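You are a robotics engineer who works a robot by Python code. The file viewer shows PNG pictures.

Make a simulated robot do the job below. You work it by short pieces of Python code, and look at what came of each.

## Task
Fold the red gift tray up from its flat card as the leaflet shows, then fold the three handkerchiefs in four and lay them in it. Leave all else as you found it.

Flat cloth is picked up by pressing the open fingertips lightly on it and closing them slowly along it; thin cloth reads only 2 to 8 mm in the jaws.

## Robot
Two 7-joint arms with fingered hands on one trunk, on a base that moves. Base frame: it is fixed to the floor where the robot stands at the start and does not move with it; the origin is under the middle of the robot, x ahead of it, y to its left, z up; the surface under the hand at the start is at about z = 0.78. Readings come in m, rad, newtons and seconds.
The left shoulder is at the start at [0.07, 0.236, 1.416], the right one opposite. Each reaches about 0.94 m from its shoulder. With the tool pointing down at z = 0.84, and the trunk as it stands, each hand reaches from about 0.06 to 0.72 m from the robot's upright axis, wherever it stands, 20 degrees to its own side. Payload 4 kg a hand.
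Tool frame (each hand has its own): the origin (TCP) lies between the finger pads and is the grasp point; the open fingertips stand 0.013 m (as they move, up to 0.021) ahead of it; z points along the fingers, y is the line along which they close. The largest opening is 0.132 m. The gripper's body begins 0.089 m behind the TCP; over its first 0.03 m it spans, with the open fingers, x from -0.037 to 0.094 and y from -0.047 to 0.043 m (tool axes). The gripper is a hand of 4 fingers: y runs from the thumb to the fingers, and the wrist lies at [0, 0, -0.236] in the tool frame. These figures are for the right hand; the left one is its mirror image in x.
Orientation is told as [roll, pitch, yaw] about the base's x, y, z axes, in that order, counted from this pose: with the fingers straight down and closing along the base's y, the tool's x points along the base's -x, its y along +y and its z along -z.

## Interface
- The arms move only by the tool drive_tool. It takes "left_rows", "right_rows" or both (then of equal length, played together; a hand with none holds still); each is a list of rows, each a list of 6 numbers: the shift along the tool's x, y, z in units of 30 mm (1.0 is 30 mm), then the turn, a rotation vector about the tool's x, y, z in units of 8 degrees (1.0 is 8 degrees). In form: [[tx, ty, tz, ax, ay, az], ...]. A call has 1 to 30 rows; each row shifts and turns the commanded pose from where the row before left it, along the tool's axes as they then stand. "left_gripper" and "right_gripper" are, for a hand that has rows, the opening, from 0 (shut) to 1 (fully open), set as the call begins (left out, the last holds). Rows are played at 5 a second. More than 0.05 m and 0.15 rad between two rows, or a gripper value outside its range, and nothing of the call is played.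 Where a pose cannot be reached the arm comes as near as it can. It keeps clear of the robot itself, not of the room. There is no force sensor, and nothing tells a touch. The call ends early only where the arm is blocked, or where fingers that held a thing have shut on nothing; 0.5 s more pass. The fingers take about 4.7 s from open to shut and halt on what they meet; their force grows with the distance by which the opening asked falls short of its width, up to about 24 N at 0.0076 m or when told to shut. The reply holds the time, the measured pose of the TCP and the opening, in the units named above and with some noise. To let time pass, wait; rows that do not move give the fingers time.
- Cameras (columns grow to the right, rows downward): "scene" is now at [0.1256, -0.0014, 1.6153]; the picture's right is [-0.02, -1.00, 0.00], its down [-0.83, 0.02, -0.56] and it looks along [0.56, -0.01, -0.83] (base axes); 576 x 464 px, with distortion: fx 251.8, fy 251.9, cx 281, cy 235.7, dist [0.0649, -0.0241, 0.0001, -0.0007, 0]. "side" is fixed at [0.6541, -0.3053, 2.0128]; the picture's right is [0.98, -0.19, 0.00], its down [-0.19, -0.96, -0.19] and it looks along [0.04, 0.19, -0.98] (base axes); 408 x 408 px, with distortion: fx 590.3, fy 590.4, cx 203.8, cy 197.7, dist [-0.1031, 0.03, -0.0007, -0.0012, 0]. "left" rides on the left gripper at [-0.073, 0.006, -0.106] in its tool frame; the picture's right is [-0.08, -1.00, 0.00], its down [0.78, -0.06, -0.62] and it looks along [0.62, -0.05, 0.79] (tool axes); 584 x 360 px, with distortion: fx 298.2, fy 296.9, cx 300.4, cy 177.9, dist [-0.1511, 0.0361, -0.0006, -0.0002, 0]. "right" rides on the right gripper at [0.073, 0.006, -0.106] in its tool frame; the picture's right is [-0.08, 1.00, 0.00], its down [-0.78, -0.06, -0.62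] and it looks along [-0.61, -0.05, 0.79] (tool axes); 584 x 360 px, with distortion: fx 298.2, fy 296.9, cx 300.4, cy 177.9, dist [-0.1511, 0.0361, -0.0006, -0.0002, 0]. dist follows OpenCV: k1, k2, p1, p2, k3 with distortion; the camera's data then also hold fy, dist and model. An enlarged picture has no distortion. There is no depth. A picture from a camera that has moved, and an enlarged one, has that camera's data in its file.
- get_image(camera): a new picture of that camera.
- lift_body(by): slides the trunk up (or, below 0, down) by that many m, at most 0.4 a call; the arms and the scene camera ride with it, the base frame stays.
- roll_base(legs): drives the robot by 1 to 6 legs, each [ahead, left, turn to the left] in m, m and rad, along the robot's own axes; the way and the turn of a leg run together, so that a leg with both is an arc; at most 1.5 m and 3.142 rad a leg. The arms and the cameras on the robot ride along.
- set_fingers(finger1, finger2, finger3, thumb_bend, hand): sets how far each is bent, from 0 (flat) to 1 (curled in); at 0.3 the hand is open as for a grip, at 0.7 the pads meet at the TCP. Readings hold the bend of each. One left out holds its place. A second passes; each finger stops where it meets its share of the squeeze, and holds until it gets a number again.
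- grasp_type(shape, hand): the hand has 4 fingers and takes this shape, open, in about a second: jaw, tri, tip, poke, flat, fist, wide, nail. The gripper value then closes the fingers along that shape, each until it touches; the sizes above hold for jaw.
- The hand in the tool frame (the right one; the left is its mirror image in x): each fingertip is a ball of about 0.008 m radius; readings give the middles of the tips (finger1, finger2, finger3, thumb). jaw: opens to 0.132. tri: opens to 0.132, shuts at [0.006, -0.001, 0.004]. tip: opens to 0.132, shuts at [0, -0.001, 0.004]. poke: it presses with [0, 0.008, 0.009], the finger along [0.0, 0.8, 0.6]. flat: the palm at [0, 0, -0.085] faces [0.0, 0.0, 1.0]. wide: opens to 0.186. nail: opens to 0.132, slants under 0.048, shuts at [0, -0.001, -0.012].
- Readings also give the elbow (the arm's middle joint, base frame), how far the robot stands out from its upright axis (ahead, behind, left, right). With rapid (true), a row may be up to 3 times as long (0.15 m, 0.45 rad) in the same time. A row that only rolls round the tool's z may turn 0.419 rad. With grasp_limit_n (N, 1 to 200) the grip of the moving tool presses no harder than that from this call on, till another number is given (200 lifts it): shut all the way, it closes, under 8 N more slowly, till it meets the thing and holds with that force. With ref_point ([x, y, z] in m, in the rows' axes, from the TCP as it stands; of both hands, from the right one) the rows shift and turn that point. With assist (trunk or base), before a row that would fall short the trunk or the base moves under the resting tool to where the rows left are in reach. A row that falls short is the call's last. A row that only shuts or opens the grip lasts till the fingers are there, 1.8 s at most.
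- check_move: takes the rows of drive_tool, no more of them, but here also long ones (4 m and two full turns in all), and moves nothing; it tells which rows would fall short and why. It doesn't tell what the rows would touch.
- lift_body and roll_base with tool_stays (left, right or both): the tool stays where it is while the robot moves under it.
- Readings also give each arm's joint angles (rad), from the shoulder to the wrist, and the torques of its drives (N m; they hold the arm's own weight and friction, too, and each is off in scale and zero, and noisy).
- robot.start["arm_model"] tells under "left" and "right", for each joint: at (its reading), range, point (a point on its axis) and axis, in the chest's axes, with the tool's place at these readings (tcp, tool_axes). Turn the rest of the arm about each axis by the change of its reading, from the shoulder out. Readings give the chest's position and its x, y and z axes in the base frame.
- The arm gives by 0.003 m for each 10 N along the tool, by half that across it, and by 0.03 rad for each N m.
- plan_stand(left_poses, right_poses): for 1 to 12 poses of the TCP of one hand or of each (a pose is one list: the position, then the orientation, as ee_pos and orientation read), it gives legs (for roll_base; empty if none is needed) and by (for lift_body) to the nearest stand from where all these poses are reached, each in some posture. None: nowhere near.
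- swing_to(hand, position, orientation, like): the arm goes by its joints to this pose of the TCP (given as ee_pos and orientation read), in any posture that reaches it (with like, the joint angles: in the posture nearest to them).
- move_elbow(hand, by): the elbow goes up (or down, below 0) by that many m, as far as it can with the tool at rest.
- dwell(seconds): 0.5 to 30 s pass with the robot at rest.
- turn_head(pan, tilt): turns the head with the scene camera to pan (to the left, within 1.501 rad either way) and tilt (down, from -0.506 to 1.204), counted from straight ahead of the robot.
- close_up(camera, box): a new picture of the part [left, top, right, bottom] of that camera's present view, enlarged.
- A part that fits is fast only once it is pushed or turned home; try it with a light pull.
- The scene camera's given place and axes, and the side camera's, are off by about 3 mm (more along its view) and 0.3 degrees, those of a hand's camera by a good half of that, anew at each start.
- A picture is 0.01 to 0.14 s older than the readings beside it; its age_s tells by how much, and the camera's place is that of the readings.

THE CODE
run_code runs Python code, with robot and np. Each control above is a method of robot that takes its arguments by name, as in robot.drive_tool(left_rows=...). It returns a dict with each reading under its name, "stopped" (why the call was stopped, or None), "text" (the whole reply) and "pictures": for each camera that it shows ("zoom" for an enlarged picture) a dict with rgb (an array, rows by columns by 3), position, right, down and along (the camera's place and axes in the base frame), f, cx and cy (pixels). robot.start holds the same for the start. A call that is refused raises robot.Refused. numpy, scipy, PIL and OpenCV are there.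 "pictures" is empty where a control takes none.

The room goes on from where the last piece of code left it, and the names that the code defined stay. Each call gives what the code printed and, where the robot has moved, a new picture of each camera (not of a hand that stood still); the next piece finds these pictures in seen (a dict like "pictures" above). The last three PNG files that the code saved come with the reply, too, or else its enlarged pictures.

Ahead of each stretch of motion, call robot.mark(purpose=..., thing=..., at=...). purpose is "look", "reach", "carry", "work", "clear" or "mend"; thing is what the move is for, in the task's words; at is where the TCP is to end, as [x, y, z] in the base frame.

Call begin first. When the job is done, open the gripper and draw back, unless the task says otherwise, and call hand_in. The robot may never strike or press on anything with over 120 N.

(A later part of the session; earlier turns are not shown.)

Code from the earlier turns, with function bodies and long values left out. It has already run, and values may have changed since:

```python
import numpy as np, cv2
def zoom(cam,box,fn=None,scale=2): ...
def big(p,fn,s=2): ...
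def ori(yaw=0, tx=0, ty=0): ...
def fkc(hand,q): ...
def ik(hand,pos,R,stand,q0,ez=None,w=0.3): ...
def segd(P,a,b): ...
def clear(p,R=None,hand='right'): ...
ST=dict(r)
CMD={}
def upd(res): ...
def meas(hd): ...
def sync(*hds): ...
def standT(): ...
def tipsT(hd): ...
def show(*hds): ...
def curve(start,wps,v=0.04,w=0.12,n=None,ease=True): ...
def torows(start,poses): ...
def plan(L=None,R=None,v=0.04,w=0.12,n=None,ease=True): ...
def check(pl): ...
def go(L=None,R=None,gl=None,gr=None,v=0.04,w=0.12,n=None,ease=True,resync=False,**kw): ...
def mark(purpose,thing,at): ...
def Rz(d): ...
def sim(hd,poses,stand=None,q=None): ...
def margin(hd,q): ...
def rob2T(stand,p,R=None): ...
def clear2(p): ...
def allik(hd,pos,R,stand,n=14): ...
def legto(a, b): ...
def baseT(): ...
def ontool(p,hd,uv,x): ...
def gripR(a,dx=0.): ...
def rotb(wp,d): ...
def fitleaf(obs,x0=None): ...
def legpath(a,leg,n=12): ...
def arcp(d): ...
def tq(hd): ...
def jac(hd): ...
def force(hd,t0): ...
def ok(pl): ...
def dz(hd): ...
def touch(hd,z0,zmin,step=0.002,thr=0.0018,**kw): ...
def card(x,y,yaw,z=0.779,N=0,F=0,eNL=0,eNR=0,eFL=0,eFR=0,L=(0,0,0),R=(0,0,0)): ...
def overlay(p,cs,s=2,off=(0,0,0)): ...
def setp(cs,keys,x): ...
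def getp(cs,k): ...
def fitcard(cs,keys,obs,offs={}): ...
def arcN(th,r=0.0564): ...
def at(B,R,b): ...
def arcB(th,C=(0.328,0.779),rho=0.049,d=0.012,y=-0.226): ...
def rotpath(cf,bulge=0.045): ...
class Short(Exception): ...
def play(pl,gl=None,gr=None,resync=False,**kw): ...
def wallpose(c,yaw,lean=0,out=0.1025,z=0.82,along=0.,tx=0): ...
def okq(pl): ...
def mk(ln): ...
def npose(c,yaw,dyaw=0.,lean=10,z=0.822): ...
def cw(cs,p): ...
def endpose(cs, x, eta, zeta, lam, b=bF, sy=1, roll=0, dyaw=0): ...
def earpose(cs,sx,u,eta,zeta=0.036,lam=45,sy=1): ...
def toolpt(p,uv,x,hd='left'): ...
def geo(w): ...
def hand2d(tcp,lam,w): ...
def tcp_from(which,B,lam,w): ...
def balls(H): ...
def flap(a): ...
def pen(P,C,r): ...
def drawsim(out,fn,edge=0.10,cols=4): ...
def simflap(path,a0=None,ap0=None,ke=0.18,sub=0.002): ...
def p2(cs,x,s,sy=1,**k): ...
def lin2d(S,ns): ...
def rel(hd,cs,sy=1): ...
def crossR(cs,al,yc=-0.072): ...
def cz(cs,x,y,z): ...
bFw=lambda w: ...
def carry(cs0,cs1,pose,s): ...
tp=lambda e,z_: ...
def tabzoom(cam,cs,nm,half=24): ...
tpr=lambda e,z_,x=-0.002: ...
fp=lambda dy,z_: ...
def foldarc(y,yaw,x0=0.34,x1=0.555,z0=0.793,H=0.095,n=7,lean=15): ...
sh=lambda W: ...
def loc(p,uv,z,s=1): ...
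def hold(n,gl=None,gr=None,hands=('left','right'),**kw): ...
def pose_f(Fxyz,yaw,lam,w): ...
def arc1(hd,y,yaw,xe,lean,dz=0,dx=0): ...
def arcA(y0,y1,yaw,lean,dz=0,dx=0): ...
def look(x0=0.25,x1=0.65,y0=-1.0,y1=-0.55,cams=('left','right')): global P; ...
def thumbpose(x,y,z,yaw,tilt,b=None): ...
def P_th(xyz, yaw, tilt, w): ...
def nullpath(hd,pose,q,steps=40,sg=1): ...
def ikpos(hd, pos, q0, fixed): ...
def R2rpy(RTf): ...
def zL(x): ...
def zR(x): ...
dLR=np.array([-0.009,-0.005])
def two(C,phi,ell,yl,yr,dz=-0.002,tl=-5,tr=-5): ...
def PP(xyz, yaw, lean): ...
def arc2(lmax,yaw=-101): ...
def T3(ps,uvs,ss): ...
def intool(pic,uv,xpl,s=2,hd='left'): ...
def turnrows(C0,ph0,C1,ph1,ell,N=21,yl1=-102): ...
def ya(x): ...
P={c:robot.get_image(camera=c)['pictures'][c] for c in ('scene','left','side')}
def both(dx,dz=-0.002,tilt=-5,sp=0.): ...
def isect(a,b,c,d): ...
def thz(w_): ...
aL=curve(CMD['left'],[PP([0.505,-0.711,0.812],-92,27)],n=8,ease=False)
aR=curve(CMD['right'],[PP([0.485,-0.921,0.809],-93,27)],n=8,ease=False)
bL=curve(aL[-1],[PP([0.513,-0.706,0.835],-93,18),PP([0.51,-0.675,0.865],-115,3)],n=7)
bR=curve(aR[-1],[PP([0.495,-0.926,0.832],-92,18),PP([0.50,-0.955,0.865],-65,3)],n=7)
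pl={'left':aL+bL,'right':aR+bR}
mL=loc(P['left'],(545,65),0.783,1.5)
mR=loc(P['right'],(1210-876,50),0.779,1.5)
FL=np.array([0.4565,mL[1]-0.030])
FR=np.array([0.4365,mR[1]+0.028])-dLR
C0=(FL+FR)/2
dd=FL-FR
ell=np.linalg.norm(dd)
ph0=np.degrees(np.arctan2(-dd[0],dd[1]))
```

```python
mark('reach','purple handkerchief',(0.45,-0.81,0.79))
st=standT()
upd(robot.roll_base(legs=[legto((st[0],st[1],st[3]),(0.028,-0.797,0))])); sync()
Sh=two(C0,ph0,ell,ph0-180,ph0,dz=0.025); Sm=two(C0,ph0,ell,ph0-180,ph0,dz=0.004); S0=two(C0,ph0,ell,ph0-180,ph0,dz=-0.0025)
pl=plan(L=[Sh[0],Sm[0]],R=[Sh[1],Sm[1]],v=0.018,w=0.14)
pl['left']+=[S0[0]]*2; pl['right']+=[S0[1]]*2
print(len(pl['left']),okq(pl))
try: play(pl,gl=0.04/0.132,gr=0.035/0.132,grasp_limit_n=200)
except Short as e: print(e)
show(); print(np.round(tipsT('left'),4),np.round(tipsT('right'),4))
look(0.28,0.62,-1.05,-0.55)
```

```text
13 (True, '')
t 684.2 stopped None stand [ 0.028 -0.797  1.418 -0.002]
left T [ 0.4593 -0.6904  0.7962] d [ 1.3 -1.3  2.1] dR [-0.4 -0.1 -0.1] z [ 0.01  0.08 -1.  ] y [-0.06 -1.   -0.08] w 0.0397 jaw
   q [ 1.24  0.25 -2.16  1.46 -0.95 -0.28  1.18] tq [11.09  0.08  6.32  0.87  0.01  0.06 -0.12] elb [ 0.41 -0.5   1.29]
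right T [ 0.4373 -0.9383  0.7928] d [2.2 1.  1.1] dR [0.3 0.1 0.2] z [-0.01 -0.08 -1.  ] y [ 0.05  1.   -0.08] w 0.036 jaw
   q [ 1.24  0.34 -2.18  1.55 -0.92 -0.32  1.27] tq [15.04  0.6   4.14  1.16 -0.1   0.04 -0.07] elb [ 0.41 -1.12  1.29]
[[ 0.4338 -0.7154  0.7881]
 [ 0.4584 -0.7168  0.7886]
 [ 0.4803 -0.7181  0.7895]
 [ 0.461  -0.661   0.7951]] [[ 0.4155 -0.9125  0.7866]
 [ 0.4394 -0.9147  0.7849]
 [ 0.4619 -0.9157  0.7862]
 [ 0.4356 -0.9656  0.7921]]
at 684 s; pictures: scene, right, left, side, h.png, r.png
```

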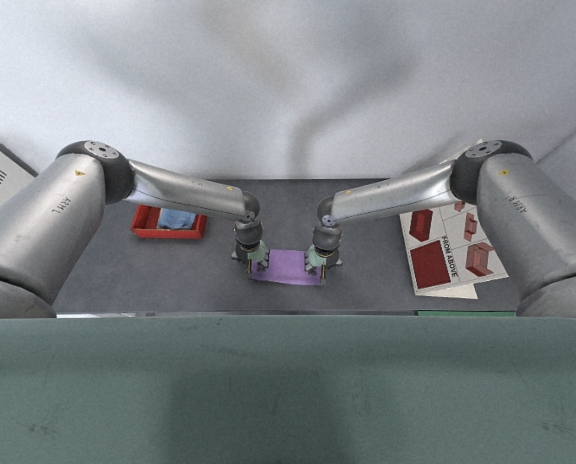

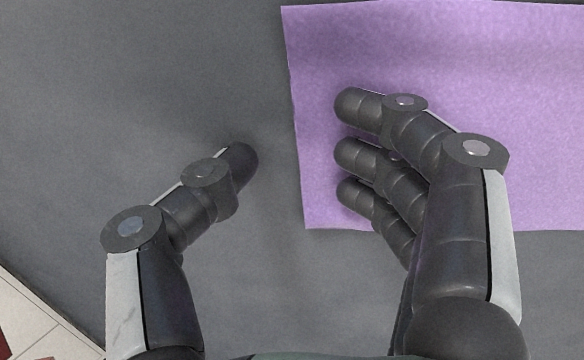

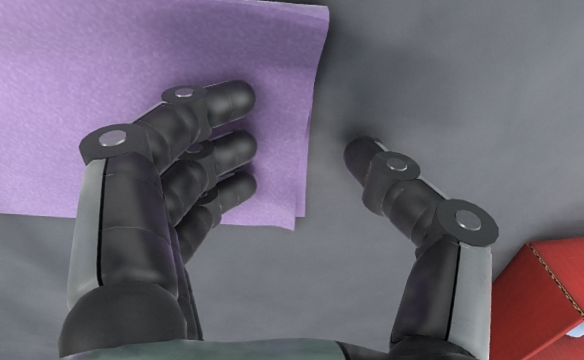

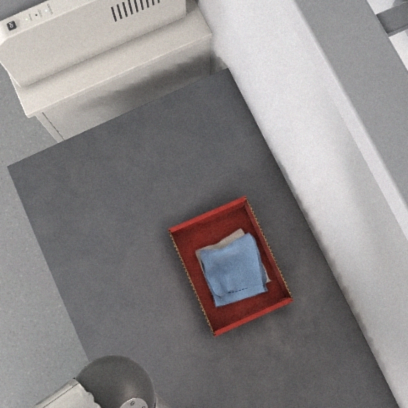

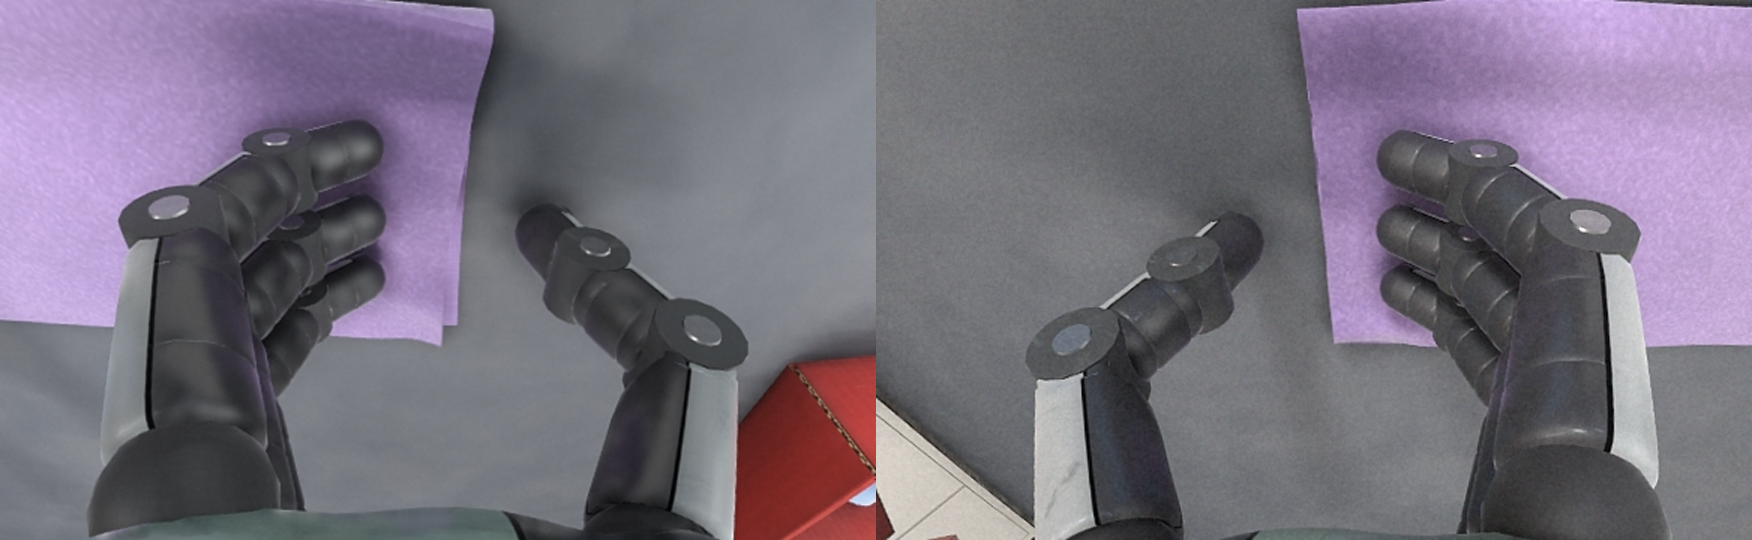

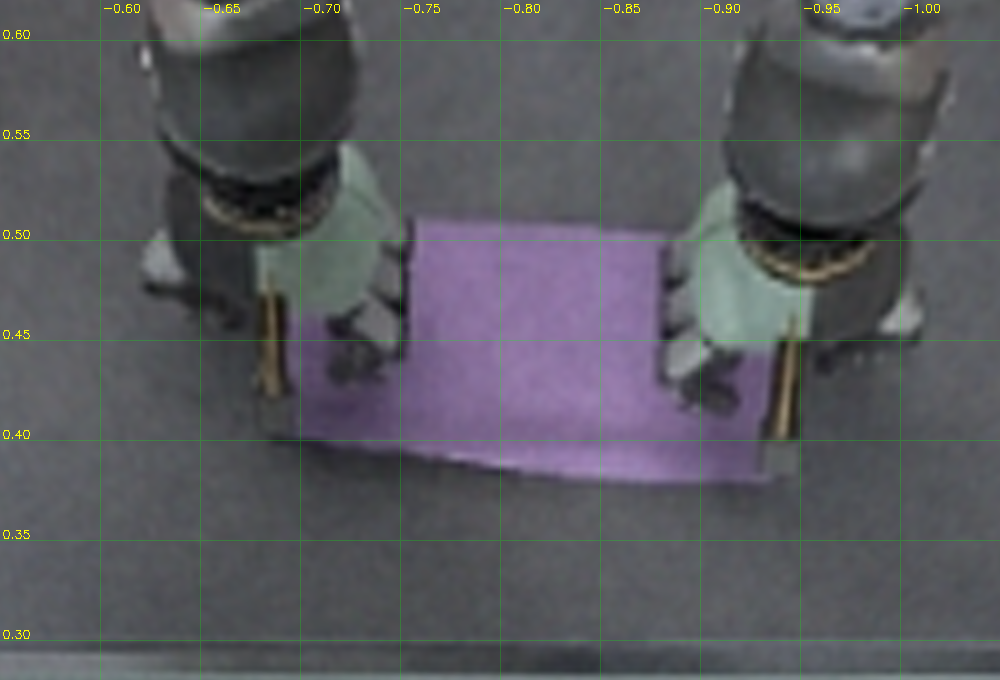

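```python
def turnrows(C0,ph0,C1,ph1,ell,N=21,yl1=-102,dz=-0.0023):
    rl=[];rr=[]
    for i in range(1,N+1):
        u=min(1,i/(N-1)); u=u*u*(3-2*u)*0.5+u*0.5
        C=np.array(C0)+(np.array(C1)-np.array(C0))*u; ph=ph0+(ph1-ph0)*u
        tl=np.interp(i,[0,N-7,N-4,N],[-5,-5,6,24])
        a,b=two(C,ph,ell+0.002*u,ph-180+(yl1-(ph1-180))*u,ph,tl=tl,dz=dz)
        rl.append(a);rr.append(b)
    return rl,rr
rl,rr=turnrows(C0,ph0,(0.4062,-0.735),80,ell,N=22)
pl={'left':rl,'right':rr}; print(okq(pl))
for i in range(13,22): a=rl[i]; print(i,np.round(a[0]+a[1]@np.array([0,-0.0285,0.004]),3),end=' ')
mark('work','purple handkerchief',rl[-1][0])
try: play(pl)
except Short as e: print(e)
show(); print(np.round(tipsT('left'),4),np.round(tipsT('right'),4))
look(0.26,0.62,-1.0,-0.5)
```

```text
(True, '')
13 [ 0.294 -0.67   0.791] 14 [ 0.285 -0.676  0.791] 15 [ 0.277 -0.681  0.787] 16 [ 0.27  -0.687  0.784] 17 [ 0.265 -0.693  0.78 ] 18 [ 0.261 -0.698  0.776] 19 [ 0.259 -0.703  0.771] 20 [ 0.258 -0.707  0.767] 21 [ 0.259 -0.707  0.763] t 689.1 stopped None stand [ 0.028 -0.797  1.418 -0.002]
left T [ 0.2856 -0.7131  0.7814] d [ 2.5 -0.8  3.1] dR [-0.2 -0.5  0.3] z [ 0.41 -0.09 -0.91] y [ 0.89 -0.18  0.42] w 0.0397 jaw
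   q [ 0.98  0.36 -2.45  1.94 -0.14 -1.24  2.33] tq [ 5.73  0.41  3.03  6.59 -0.04  0.76 -0.16] elb [ 0.36 -0.46  1.21]
right T [ 0.5192 -0.7606  0.7938] d [1.4 0.7 1.4] dR [-0.1  0.2  0.2] z [ 0.08 -0.02 -1.  ] y [-0.98  0.17 -0.08] w 0.036 jaw
   q [ 1.2  -0.12 -2.15  1.02 -0.92 -0.15 -0.18] tq [16.77 -2.98  4.79 -0.45  0.25 -0.15  0.03] elb [ 0.41 -0.96  1.28]
[[ 0.3078 -0.7415  0.7878]
 [ 0.3121 -0.7181  0.7879]
 [ 0.3184 -0.6961  0.7883]
 [ 0.2609 -0.7081  0.7661]] [[ 0.4906 -0.7791  0.7868]
 [ 0.4937 -0.7561  0.7869]
 [ 0.4977 -0.7338  0.7863]
 [ 0.5461 -0.7656  0.7932]]
at 689 s; pictures: scene, right, left, side, h.png, r.png
```

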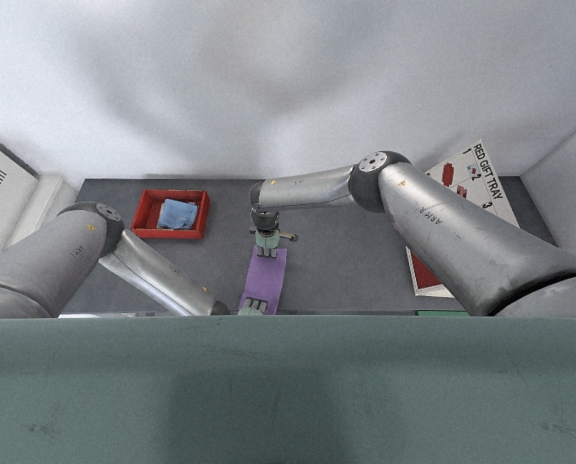

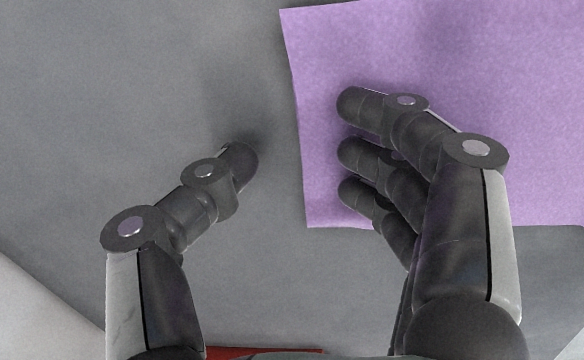

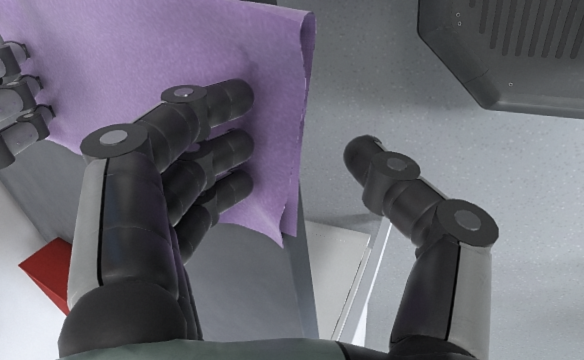

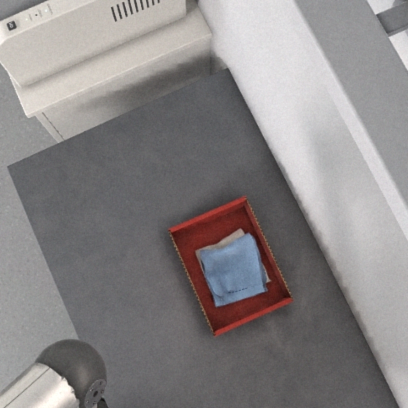

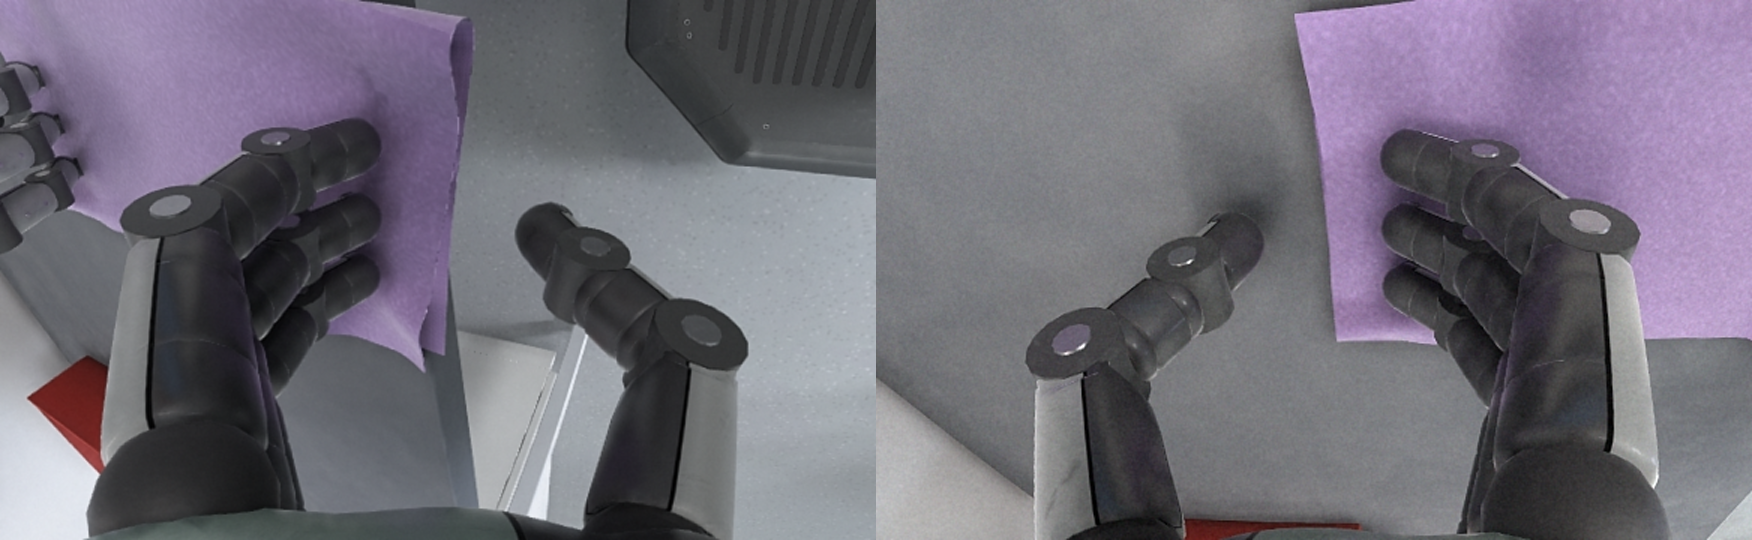

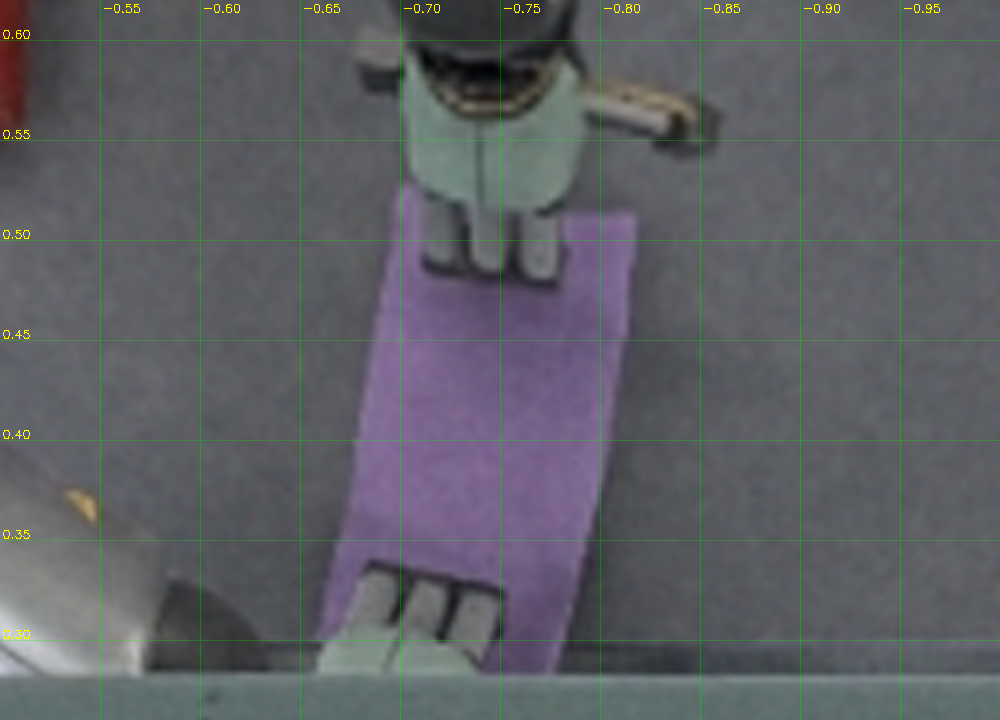

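```python
yF=-0.7180
rows=[pose_f([0.309-0.004*u,yF+0.001*u,0.7853+0.0042*u**1.5],-102,24,0.04*(1-u)) for u in np.linspace(0,1,8)[1:]]
rows+=[rows[-1]]*2
mark('work','purple handkerchief',rows[-1][0])
try: play({'left':rows},gl=0,grasp_limit_n=14)
except Short as e: print(e)
show('left'); print(np.round(tipsT('left'),4),ST['left_bend'])
p1=robot.get_image(camera='left')['pictures']['left']; big(p1,'l.png',2)
```

```text
t 691.5 stopped None stand [ 0.028 -0.796  1.418 -0.002]
left T [ 0.2977 -0.7152  0.7923] d [ 1.4 -0.   1.3] dR [-0.4  0.1  0.2] z [ 0.4  -0.09 -0.91] y [ 0.89 -0.18  0.41] w 0.0006 jaw
   q [ 0.97  0.41 -2.36  1.96 -0.22 -1.22  2.32] tq [ 6.89 -0.2   4.08  7.61  0.3   0.22 -0.17] elb [ 0.35 -0.44  1.21]
[[ 0.2974 -0.739   0.7877]
 [ 0.3099 -0.7186  0.7899]
 [ 0.3297 -0.6985  0.7994]
 [ 0.2917 -0.7141  0.7841]] [0.71, 0.68, 0.58, 0.7]
at 692 s; pictures: scene, left, side, l.png
```

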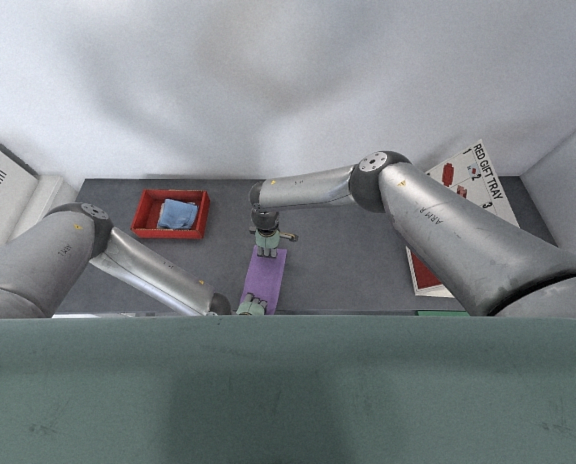

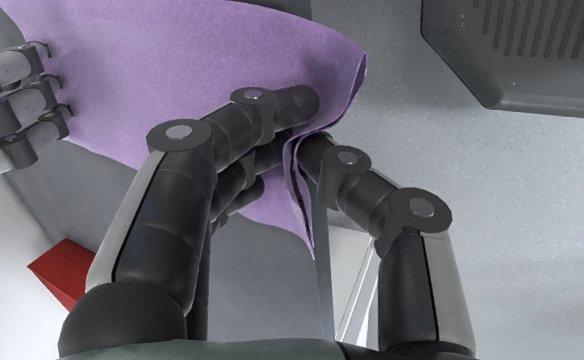

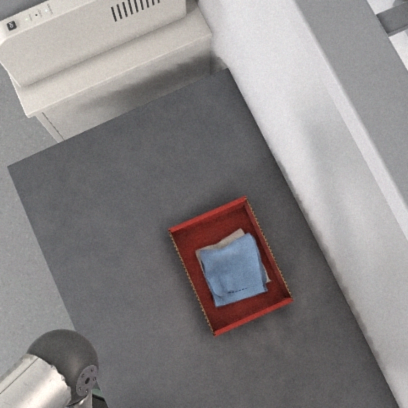

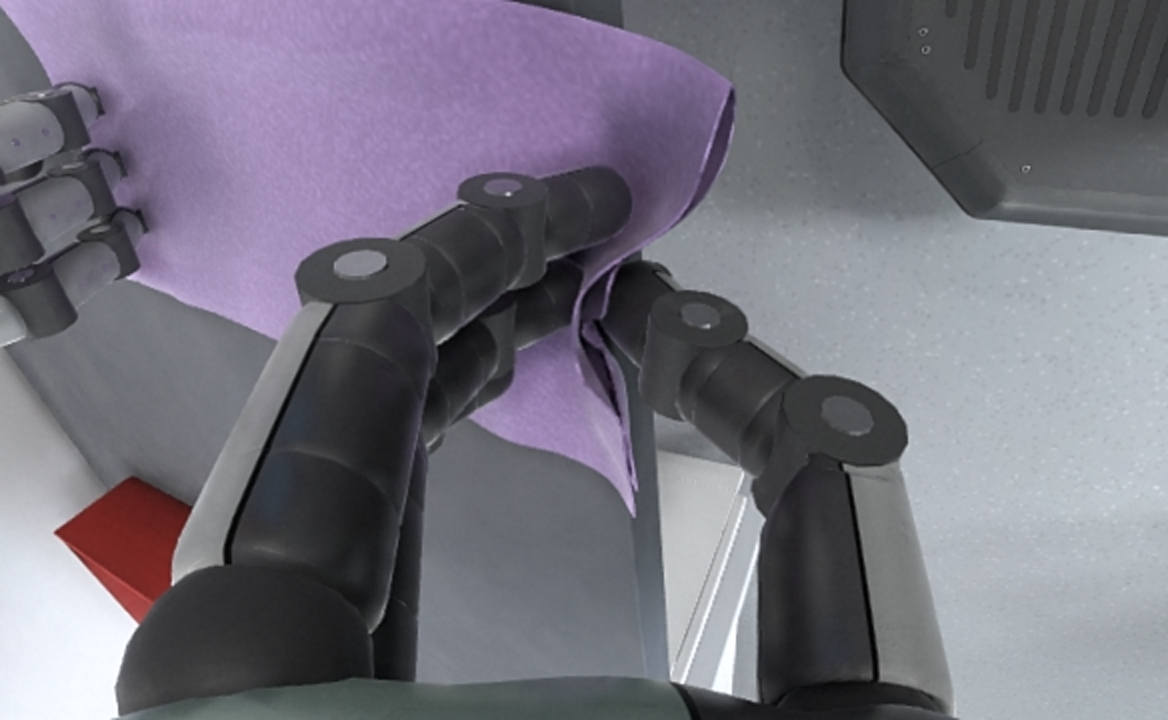

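```python
def ya(x): return -0.7155-0.0385*(x-0.298)/0.225
try: go(L=[PP([0.302,ya(0.302),0.806],-102,-22)],n=3,ease=False)
except Short as e: print(e)
upd(robot.set_fingers(finger1=0.66,finger3=0.66,hand='left')); print(ST['left_bend'])
p1=robot.get_image(camera='left')['pictures']['left']; big(p1,'l.png',2)
WL=[PP([0.311,ya(0.311),0.838],-103,-16),PP([0.342,ya(0.342),0.870],-103,-5),PP([0.392,ya(0.392),0.886],-103,8),PP([0.423,ya(0.423),0.885],-102,16)]
cr=CMD['right']
WR=[(cr[0]+[0,0,0.025],cr[1]),(np.array([0.535,-0.83,0.86]),ori(50)),(np.array([0.52,-0.93,0.89]),ori(5)),(np.array([0.50,-0.98,0.90]),ori(-25))]
pl=plan(L=WL,R=WR,v=0.022,w=0.14); print(len(pl['left']),okq(pl))
```

```text
[0.67, 0.65, 0.66, 0.7]
16 (True, '')
at 695 s; pictures: scene, left, side, l.png
```

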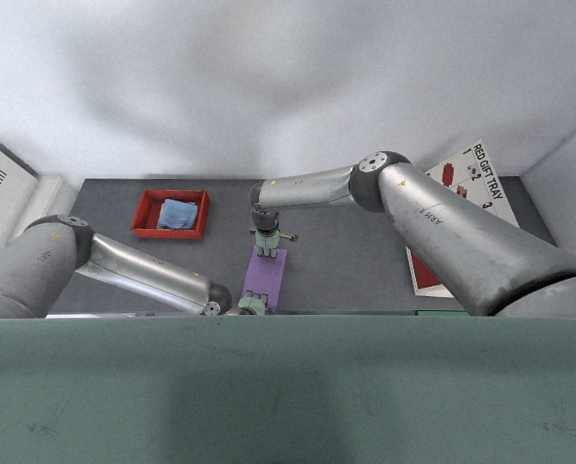

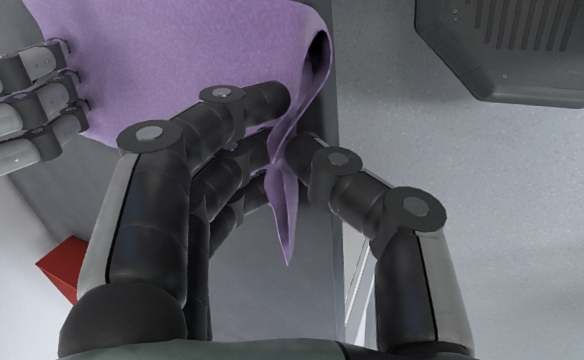

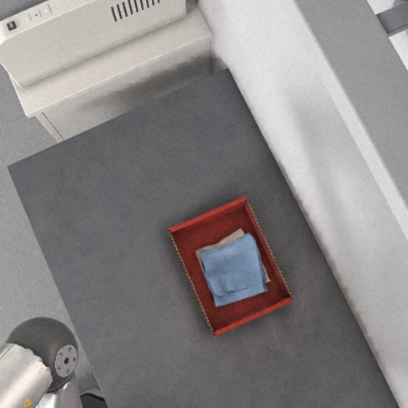

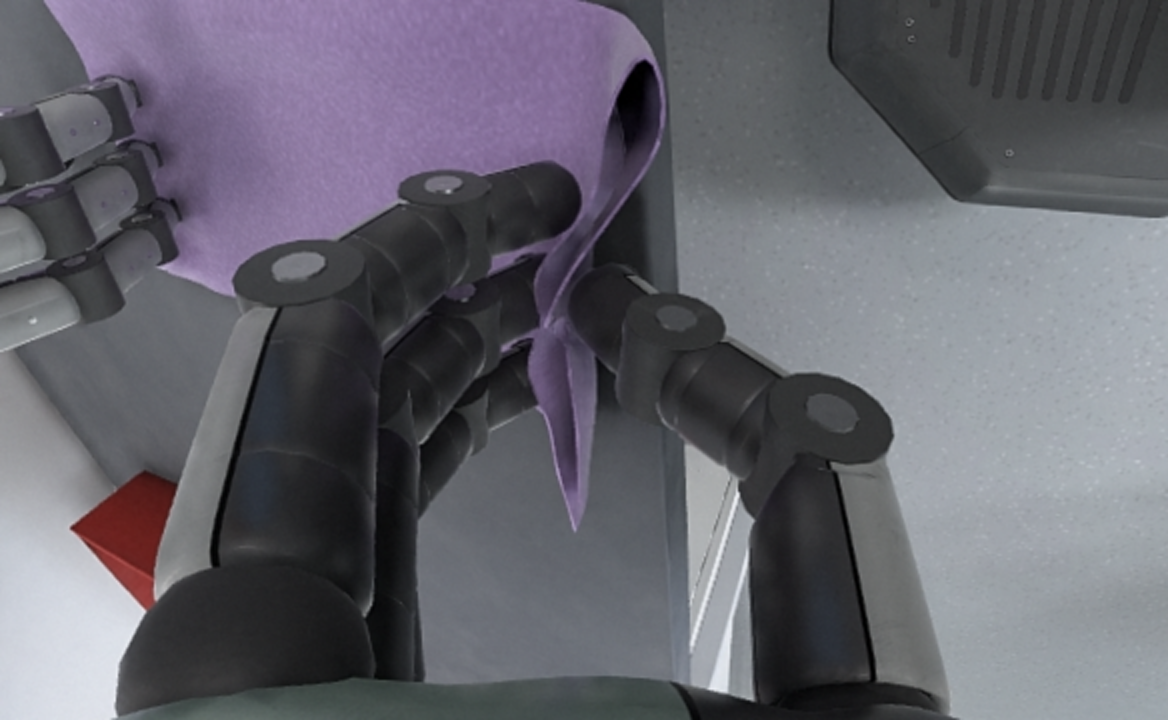

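```python
mark('work','purple handkerchief',(0.423,ya(0.423),0.885))
try: play(pl)
except Short as e: print(e)
show(); print(ST['left_bend'])
look(0.26,0.62,-1.0,-0.5,cams=('left',)); zs=zoom('scene',(205,215,325,325),'z.png',2)
```

```text
t 699.5 stopped None stand [ 0.029 -0.797  1.418 -0.002]
left T [ 0.4267 -0.7372  0.8889] d [ 1.6  0.1 -0.2] dR [-0.  -0.1  0.1] z [-0.27  0.06 -0.96] y [ 0.94 -0.2  -0.27] w 0.0133 fingers
   q [ 1.18  0.26 -1.74  1.45 -1.41 -0.12  2.57] tq [13.68 -0.86 10.28  3.17 -0.27  0.36 -0.21] elb [ 0.41 -0.51  1.28]
right T [ 0.5019 -0.9804  0.8986] d [ 1.9 -0.4 -1.4] dR [-0.1  0.2  0.1] z [-0. -0. -1.] y [ 0.42  0.91 -0.  ] w 0.0351 jaw
   q [ 1.2   0.63 -1.7   1.65 -1.24 -0.32  1.41] tq [18.3   0.79  7.75  1.91  0.09 -0.01 -0.02] elb [ 0.37 -1.21  1.31]
[0.66, 0.65, 0.66, 0.7]
at 700 s; pictures: scene, right, left, side, h.png, r.png, z.png
```

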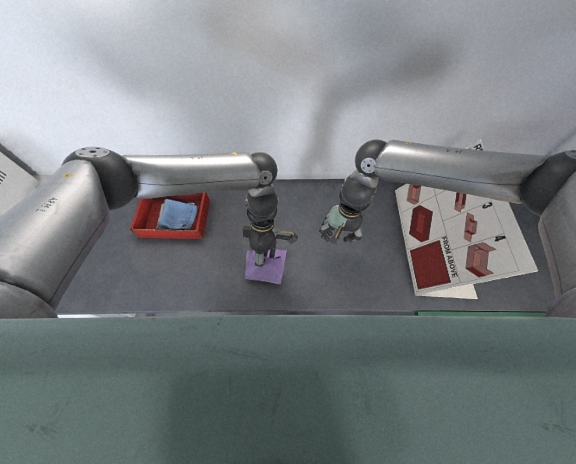

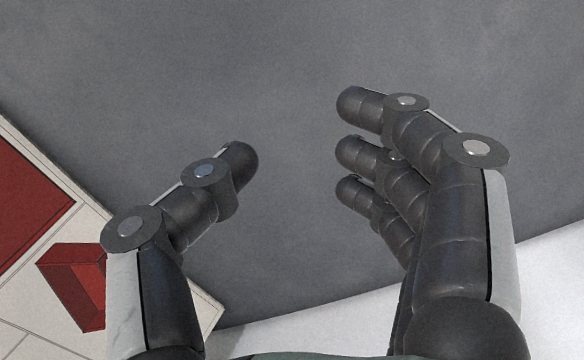

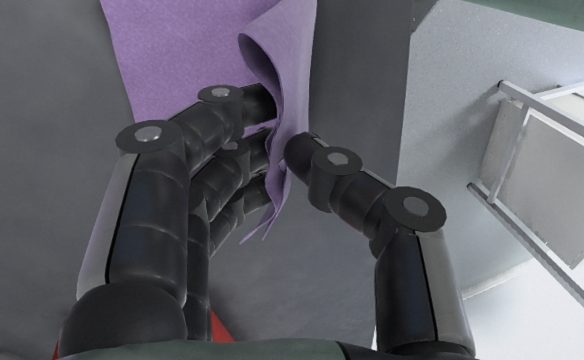

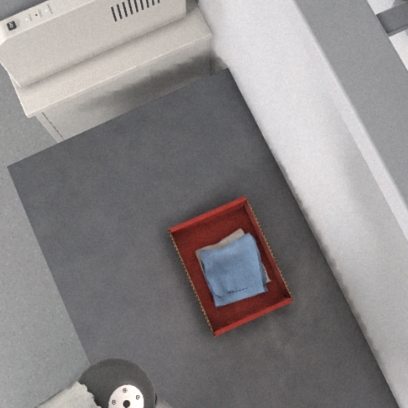

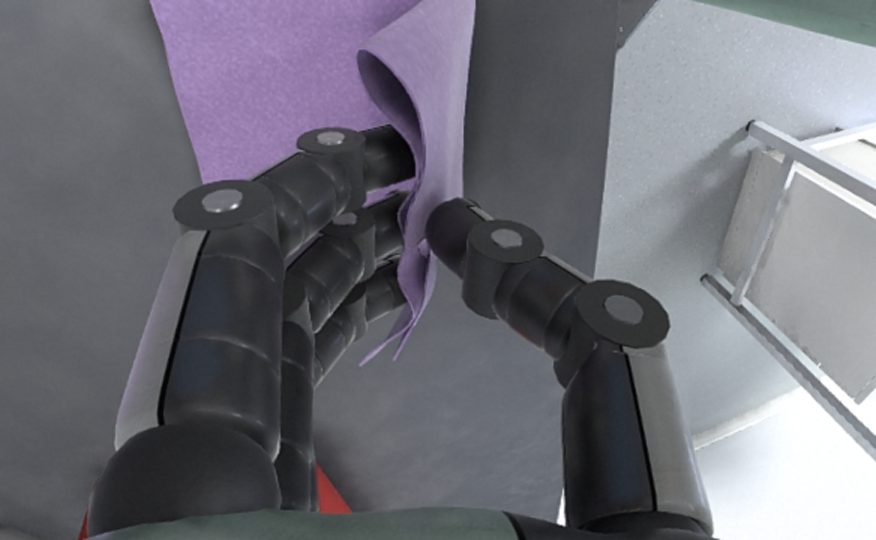

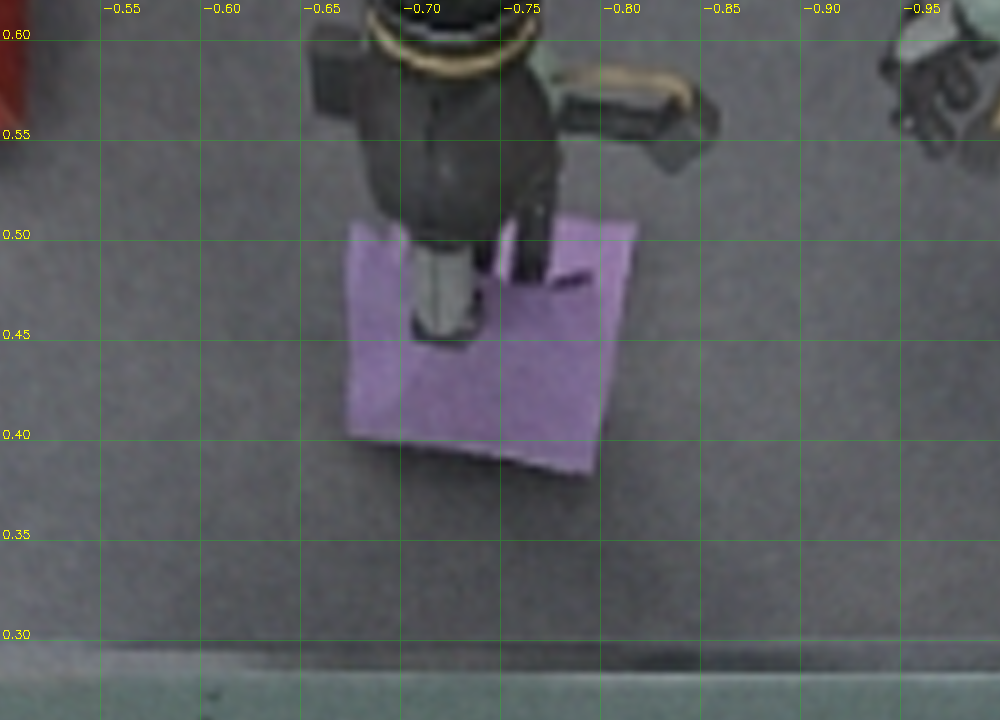

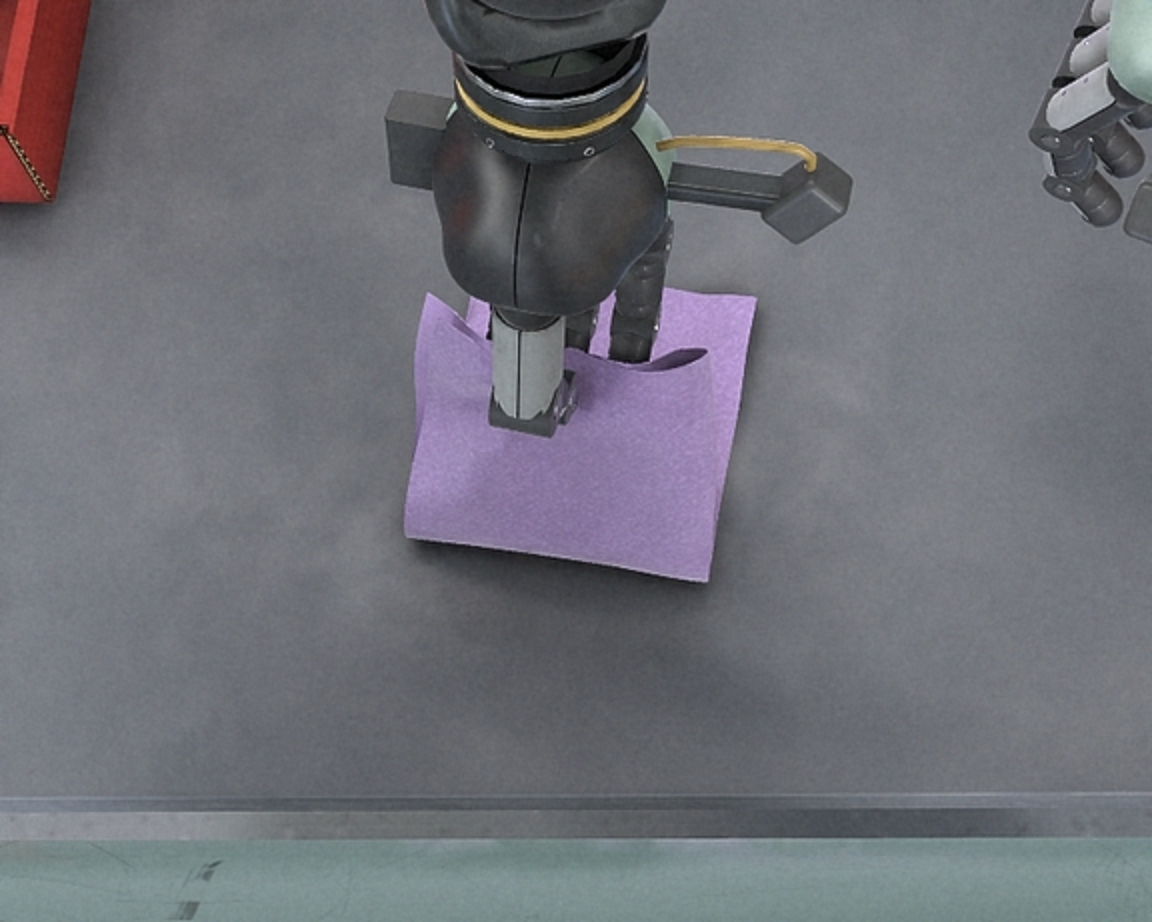

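```python
for uv in ((151,3),(175,100),(201,180)): print(np.round(loc(P['left'],uv,0.783,1.5),4))
K=0.523+0.78
for lm in (32,29,26,23,20):
    WL=[PP([K-0.861,ya(K-0.861),0.861],-101,16+0.3*(lm-16)),PP([K-0.834,ya(K-0.834),0.834],-101,16+0.7*(lm-16)),PP([K-0.809,ya(K-0.809)-0.001,0.809],-100,lm)]
    pl=plan(L=WL,v=0.013,w=0.08)
    a=curve(pl['left'][-1],[PP([K-0.809+0.019,-0.7535,0.814],-100,lm-8)],n=7,ease=False)
    o=okq({'left':pl['left']+a}); print(lm,o,np.round(sim('left',pl['left'])[-1][0],2))
```

```text
[ 0.5089 -0.8061  0.783 ]
[ 0.5164 -0.7681  0.783 ]
[ 0.5218 -0.7295  0.783 ]
32 (False, 'left hand would fall short: row 8, 9, 10 (row 8: joint 3 at its end (1 is at the shoulder); short by 0.007 m a') [ 1.16 -0.28 -2.57  0.46 -1.12  0.88  2.32]
29 (False, 'left hand would fall short: row 9, 10 (row 9: joint 3 at its end (1 is at the shoulder); short by 0.01 m and 0') [ 1.15 -0.29 -2.57  0.45 -1.11  0.86  2.33]
26 (False, 'left hand would fall short: row 10 (row 10: joint 3 at its end (1 is at the shoulder); short by 0.006 m and 0.') [ 1.14 -0.3  -2.57  0.43 -1.1   0.84  2.34]
23 (True, '') [ 1.11 -0.28 -2.37  0.37 -1.22  0.65  2.2 ]
20 (True, '') [ 1.1  -0.15 -1.96  0.51 -1.32  0.22  2.12]
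at 700 s; pictures: scene, side
```

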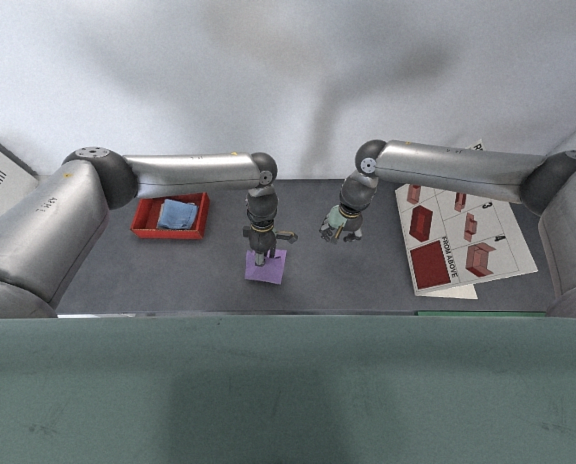

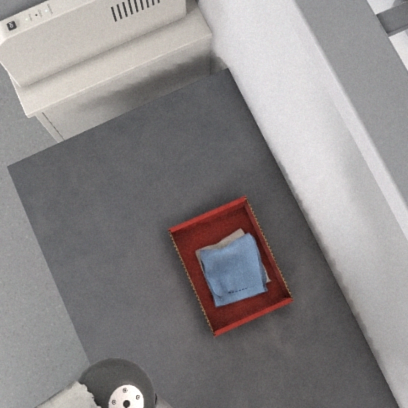

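```python
K=0.525+0.78; lm=21
WL=[PP([K-0.861,ya(K-0.861),0.861],-101,18),PP([K-0.834,ya(K-0.834),0.834],-101,20),PP([K-0.808,ya(K-0.808)-0.001,0.808],-100,lm)]
pl=plan(L=WL,v=0.013,w=0.08); print(okq(pl))
mark('work','purple handkerchief',WL[-1][0])
try: play(pl)
except Short as e: print(e)
show('left'); print(ST['left_bend'],np.round(tipsT('left'),4))
look(0.3,0.62,-1.0,-0.5,cams=('left',)); zs=zoom('scene',(225,225,315,300),'z.png',2)
```

```text
(True, '')
t 702.7 stopped None stand [ 0.03  -0.798  1.418 -0.002]
left T [ 0.5005 -0.7505  0.8116] d [ 1.   0.5 -0.2] dR [-0.1  0.1 -0. ] z [-0.35  0.06 -0.93] y [ 0.92 -0.16 -0.36] w 0.0133 fingers
   q [ 1.15 -0.18 -2.16  0.52 -1.24  0.42  2.2 ] tq [14.36 -2.83  5.08 -2.31 -0.45  0.37 -0.21] elb [ 0.39 -0.65  1.26]
[0.66, 0.65, 0.66, 0.7] [[ 0.5072 -0.7754  0.8008]
 [ 0.5102 -0.7513  0.7992]
 [ 0.5167 -0.7298  0.8008]
 [ 0.4977 -0.7497  0.8104]]
at 703 s; pictures: scene, left, side, h.png, r.png, z.png
```

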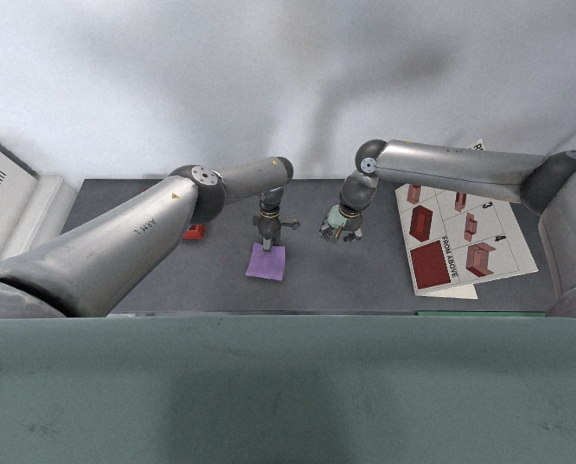

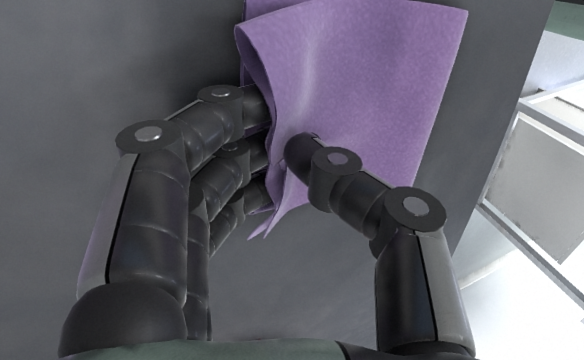

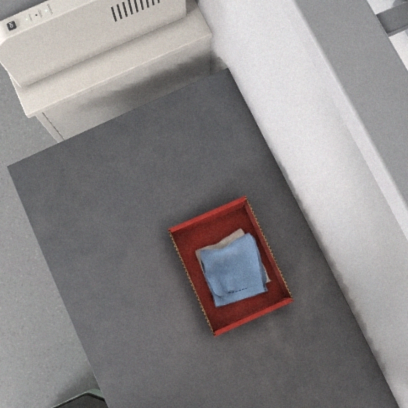

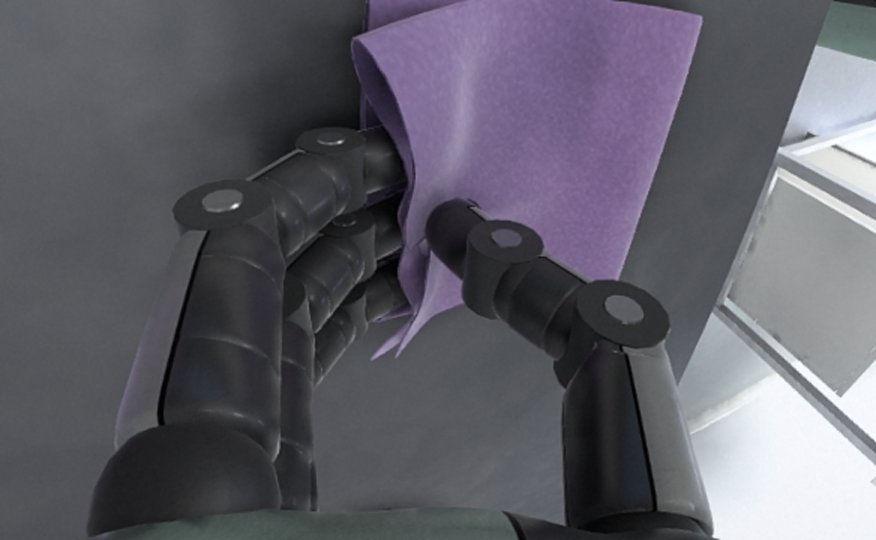

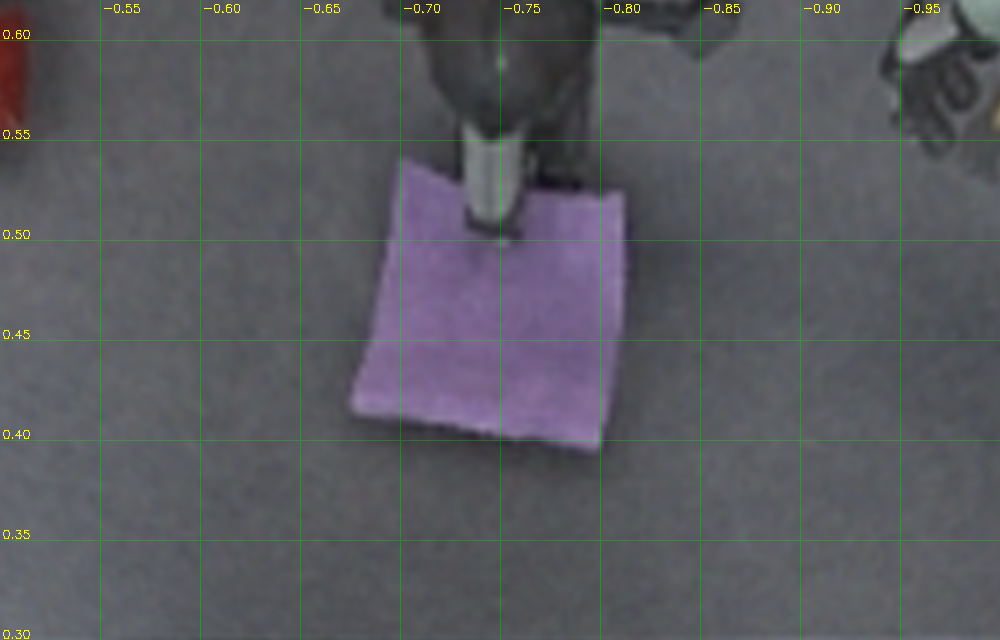

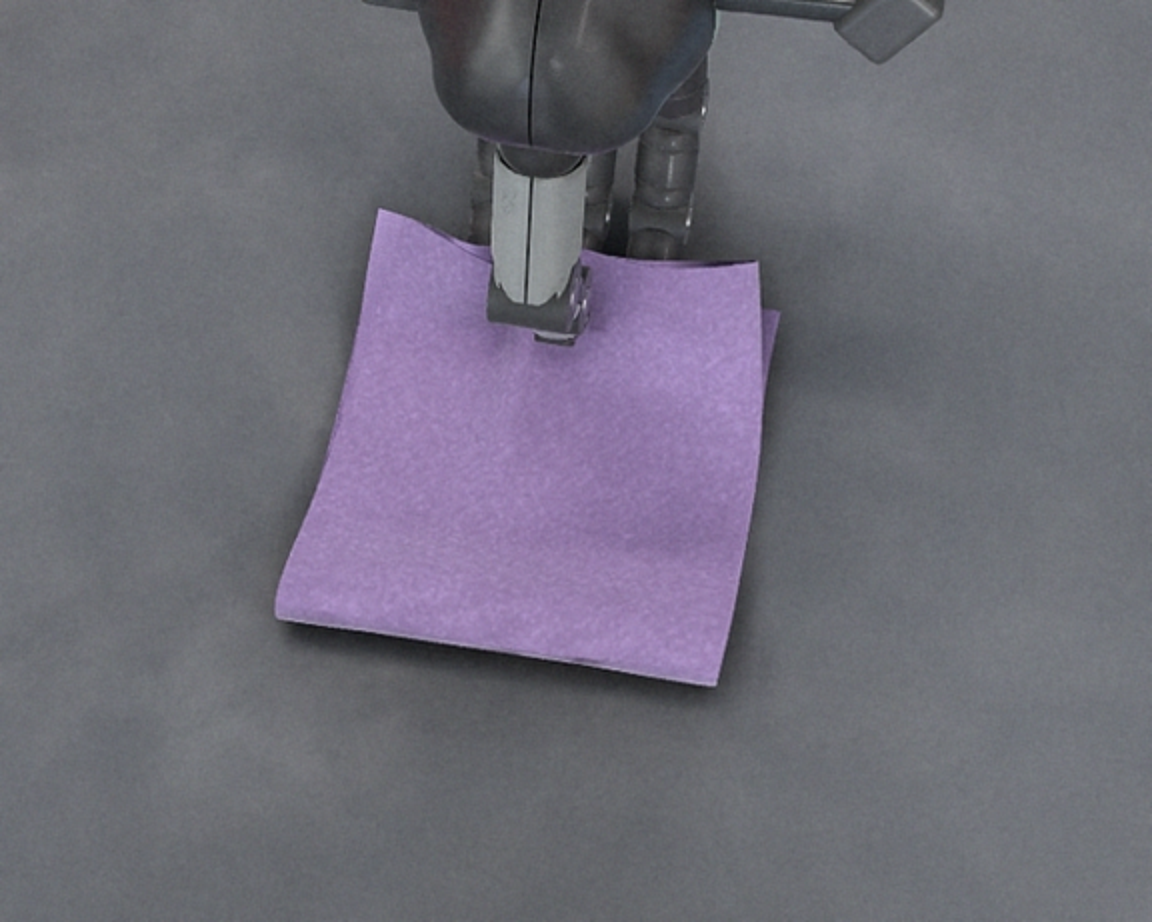

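```python
a=curve(CMD['left'],[PP([0.515,-0.7535,0.812],-100,13)],n=7,ease=False)
b=curve(a[-1],[PP([0.521,-0.754,0.836],-101,8),PP([0.465,-0.742,0.868],-101,0)],v=0.02,w=0.1)
pl={'left':a+b}; print(okq(pl))
mark('clear','purple handkerchief',b[-1][0])
try: play(pl,gl=0.05/0.132)
except Short as e: print(e)
show('left')
look(0.3,0.62,-1.0,-0.5,cams=('left',)); zs=zoom('scene',(225,225,315,300),'z.png',2)
```

```text
(True, '')
t 706.3 stopped None stand [ 0.029 -0.798  1.417 -0.002]
left T [ 0.4674 -0.743   0.8727] d [ 1.4 -0.8  0.2] dR [0.2 0.2 0. ] z [-0.  0. -1.] y [ 0.98 -0.19 -0.  ] w 0.0487 jaw
   q [ 1.28  0.29 -1.94  1.59 -1.13 -0.29  2.67] tq [13.01 -1.02 10.32  2.08  0.03  0.11 -0.11] elb [ 0.42 -0.49  1.31]
at 706 s; pictures: scene, left, side, h.png, r.png, z.png
```

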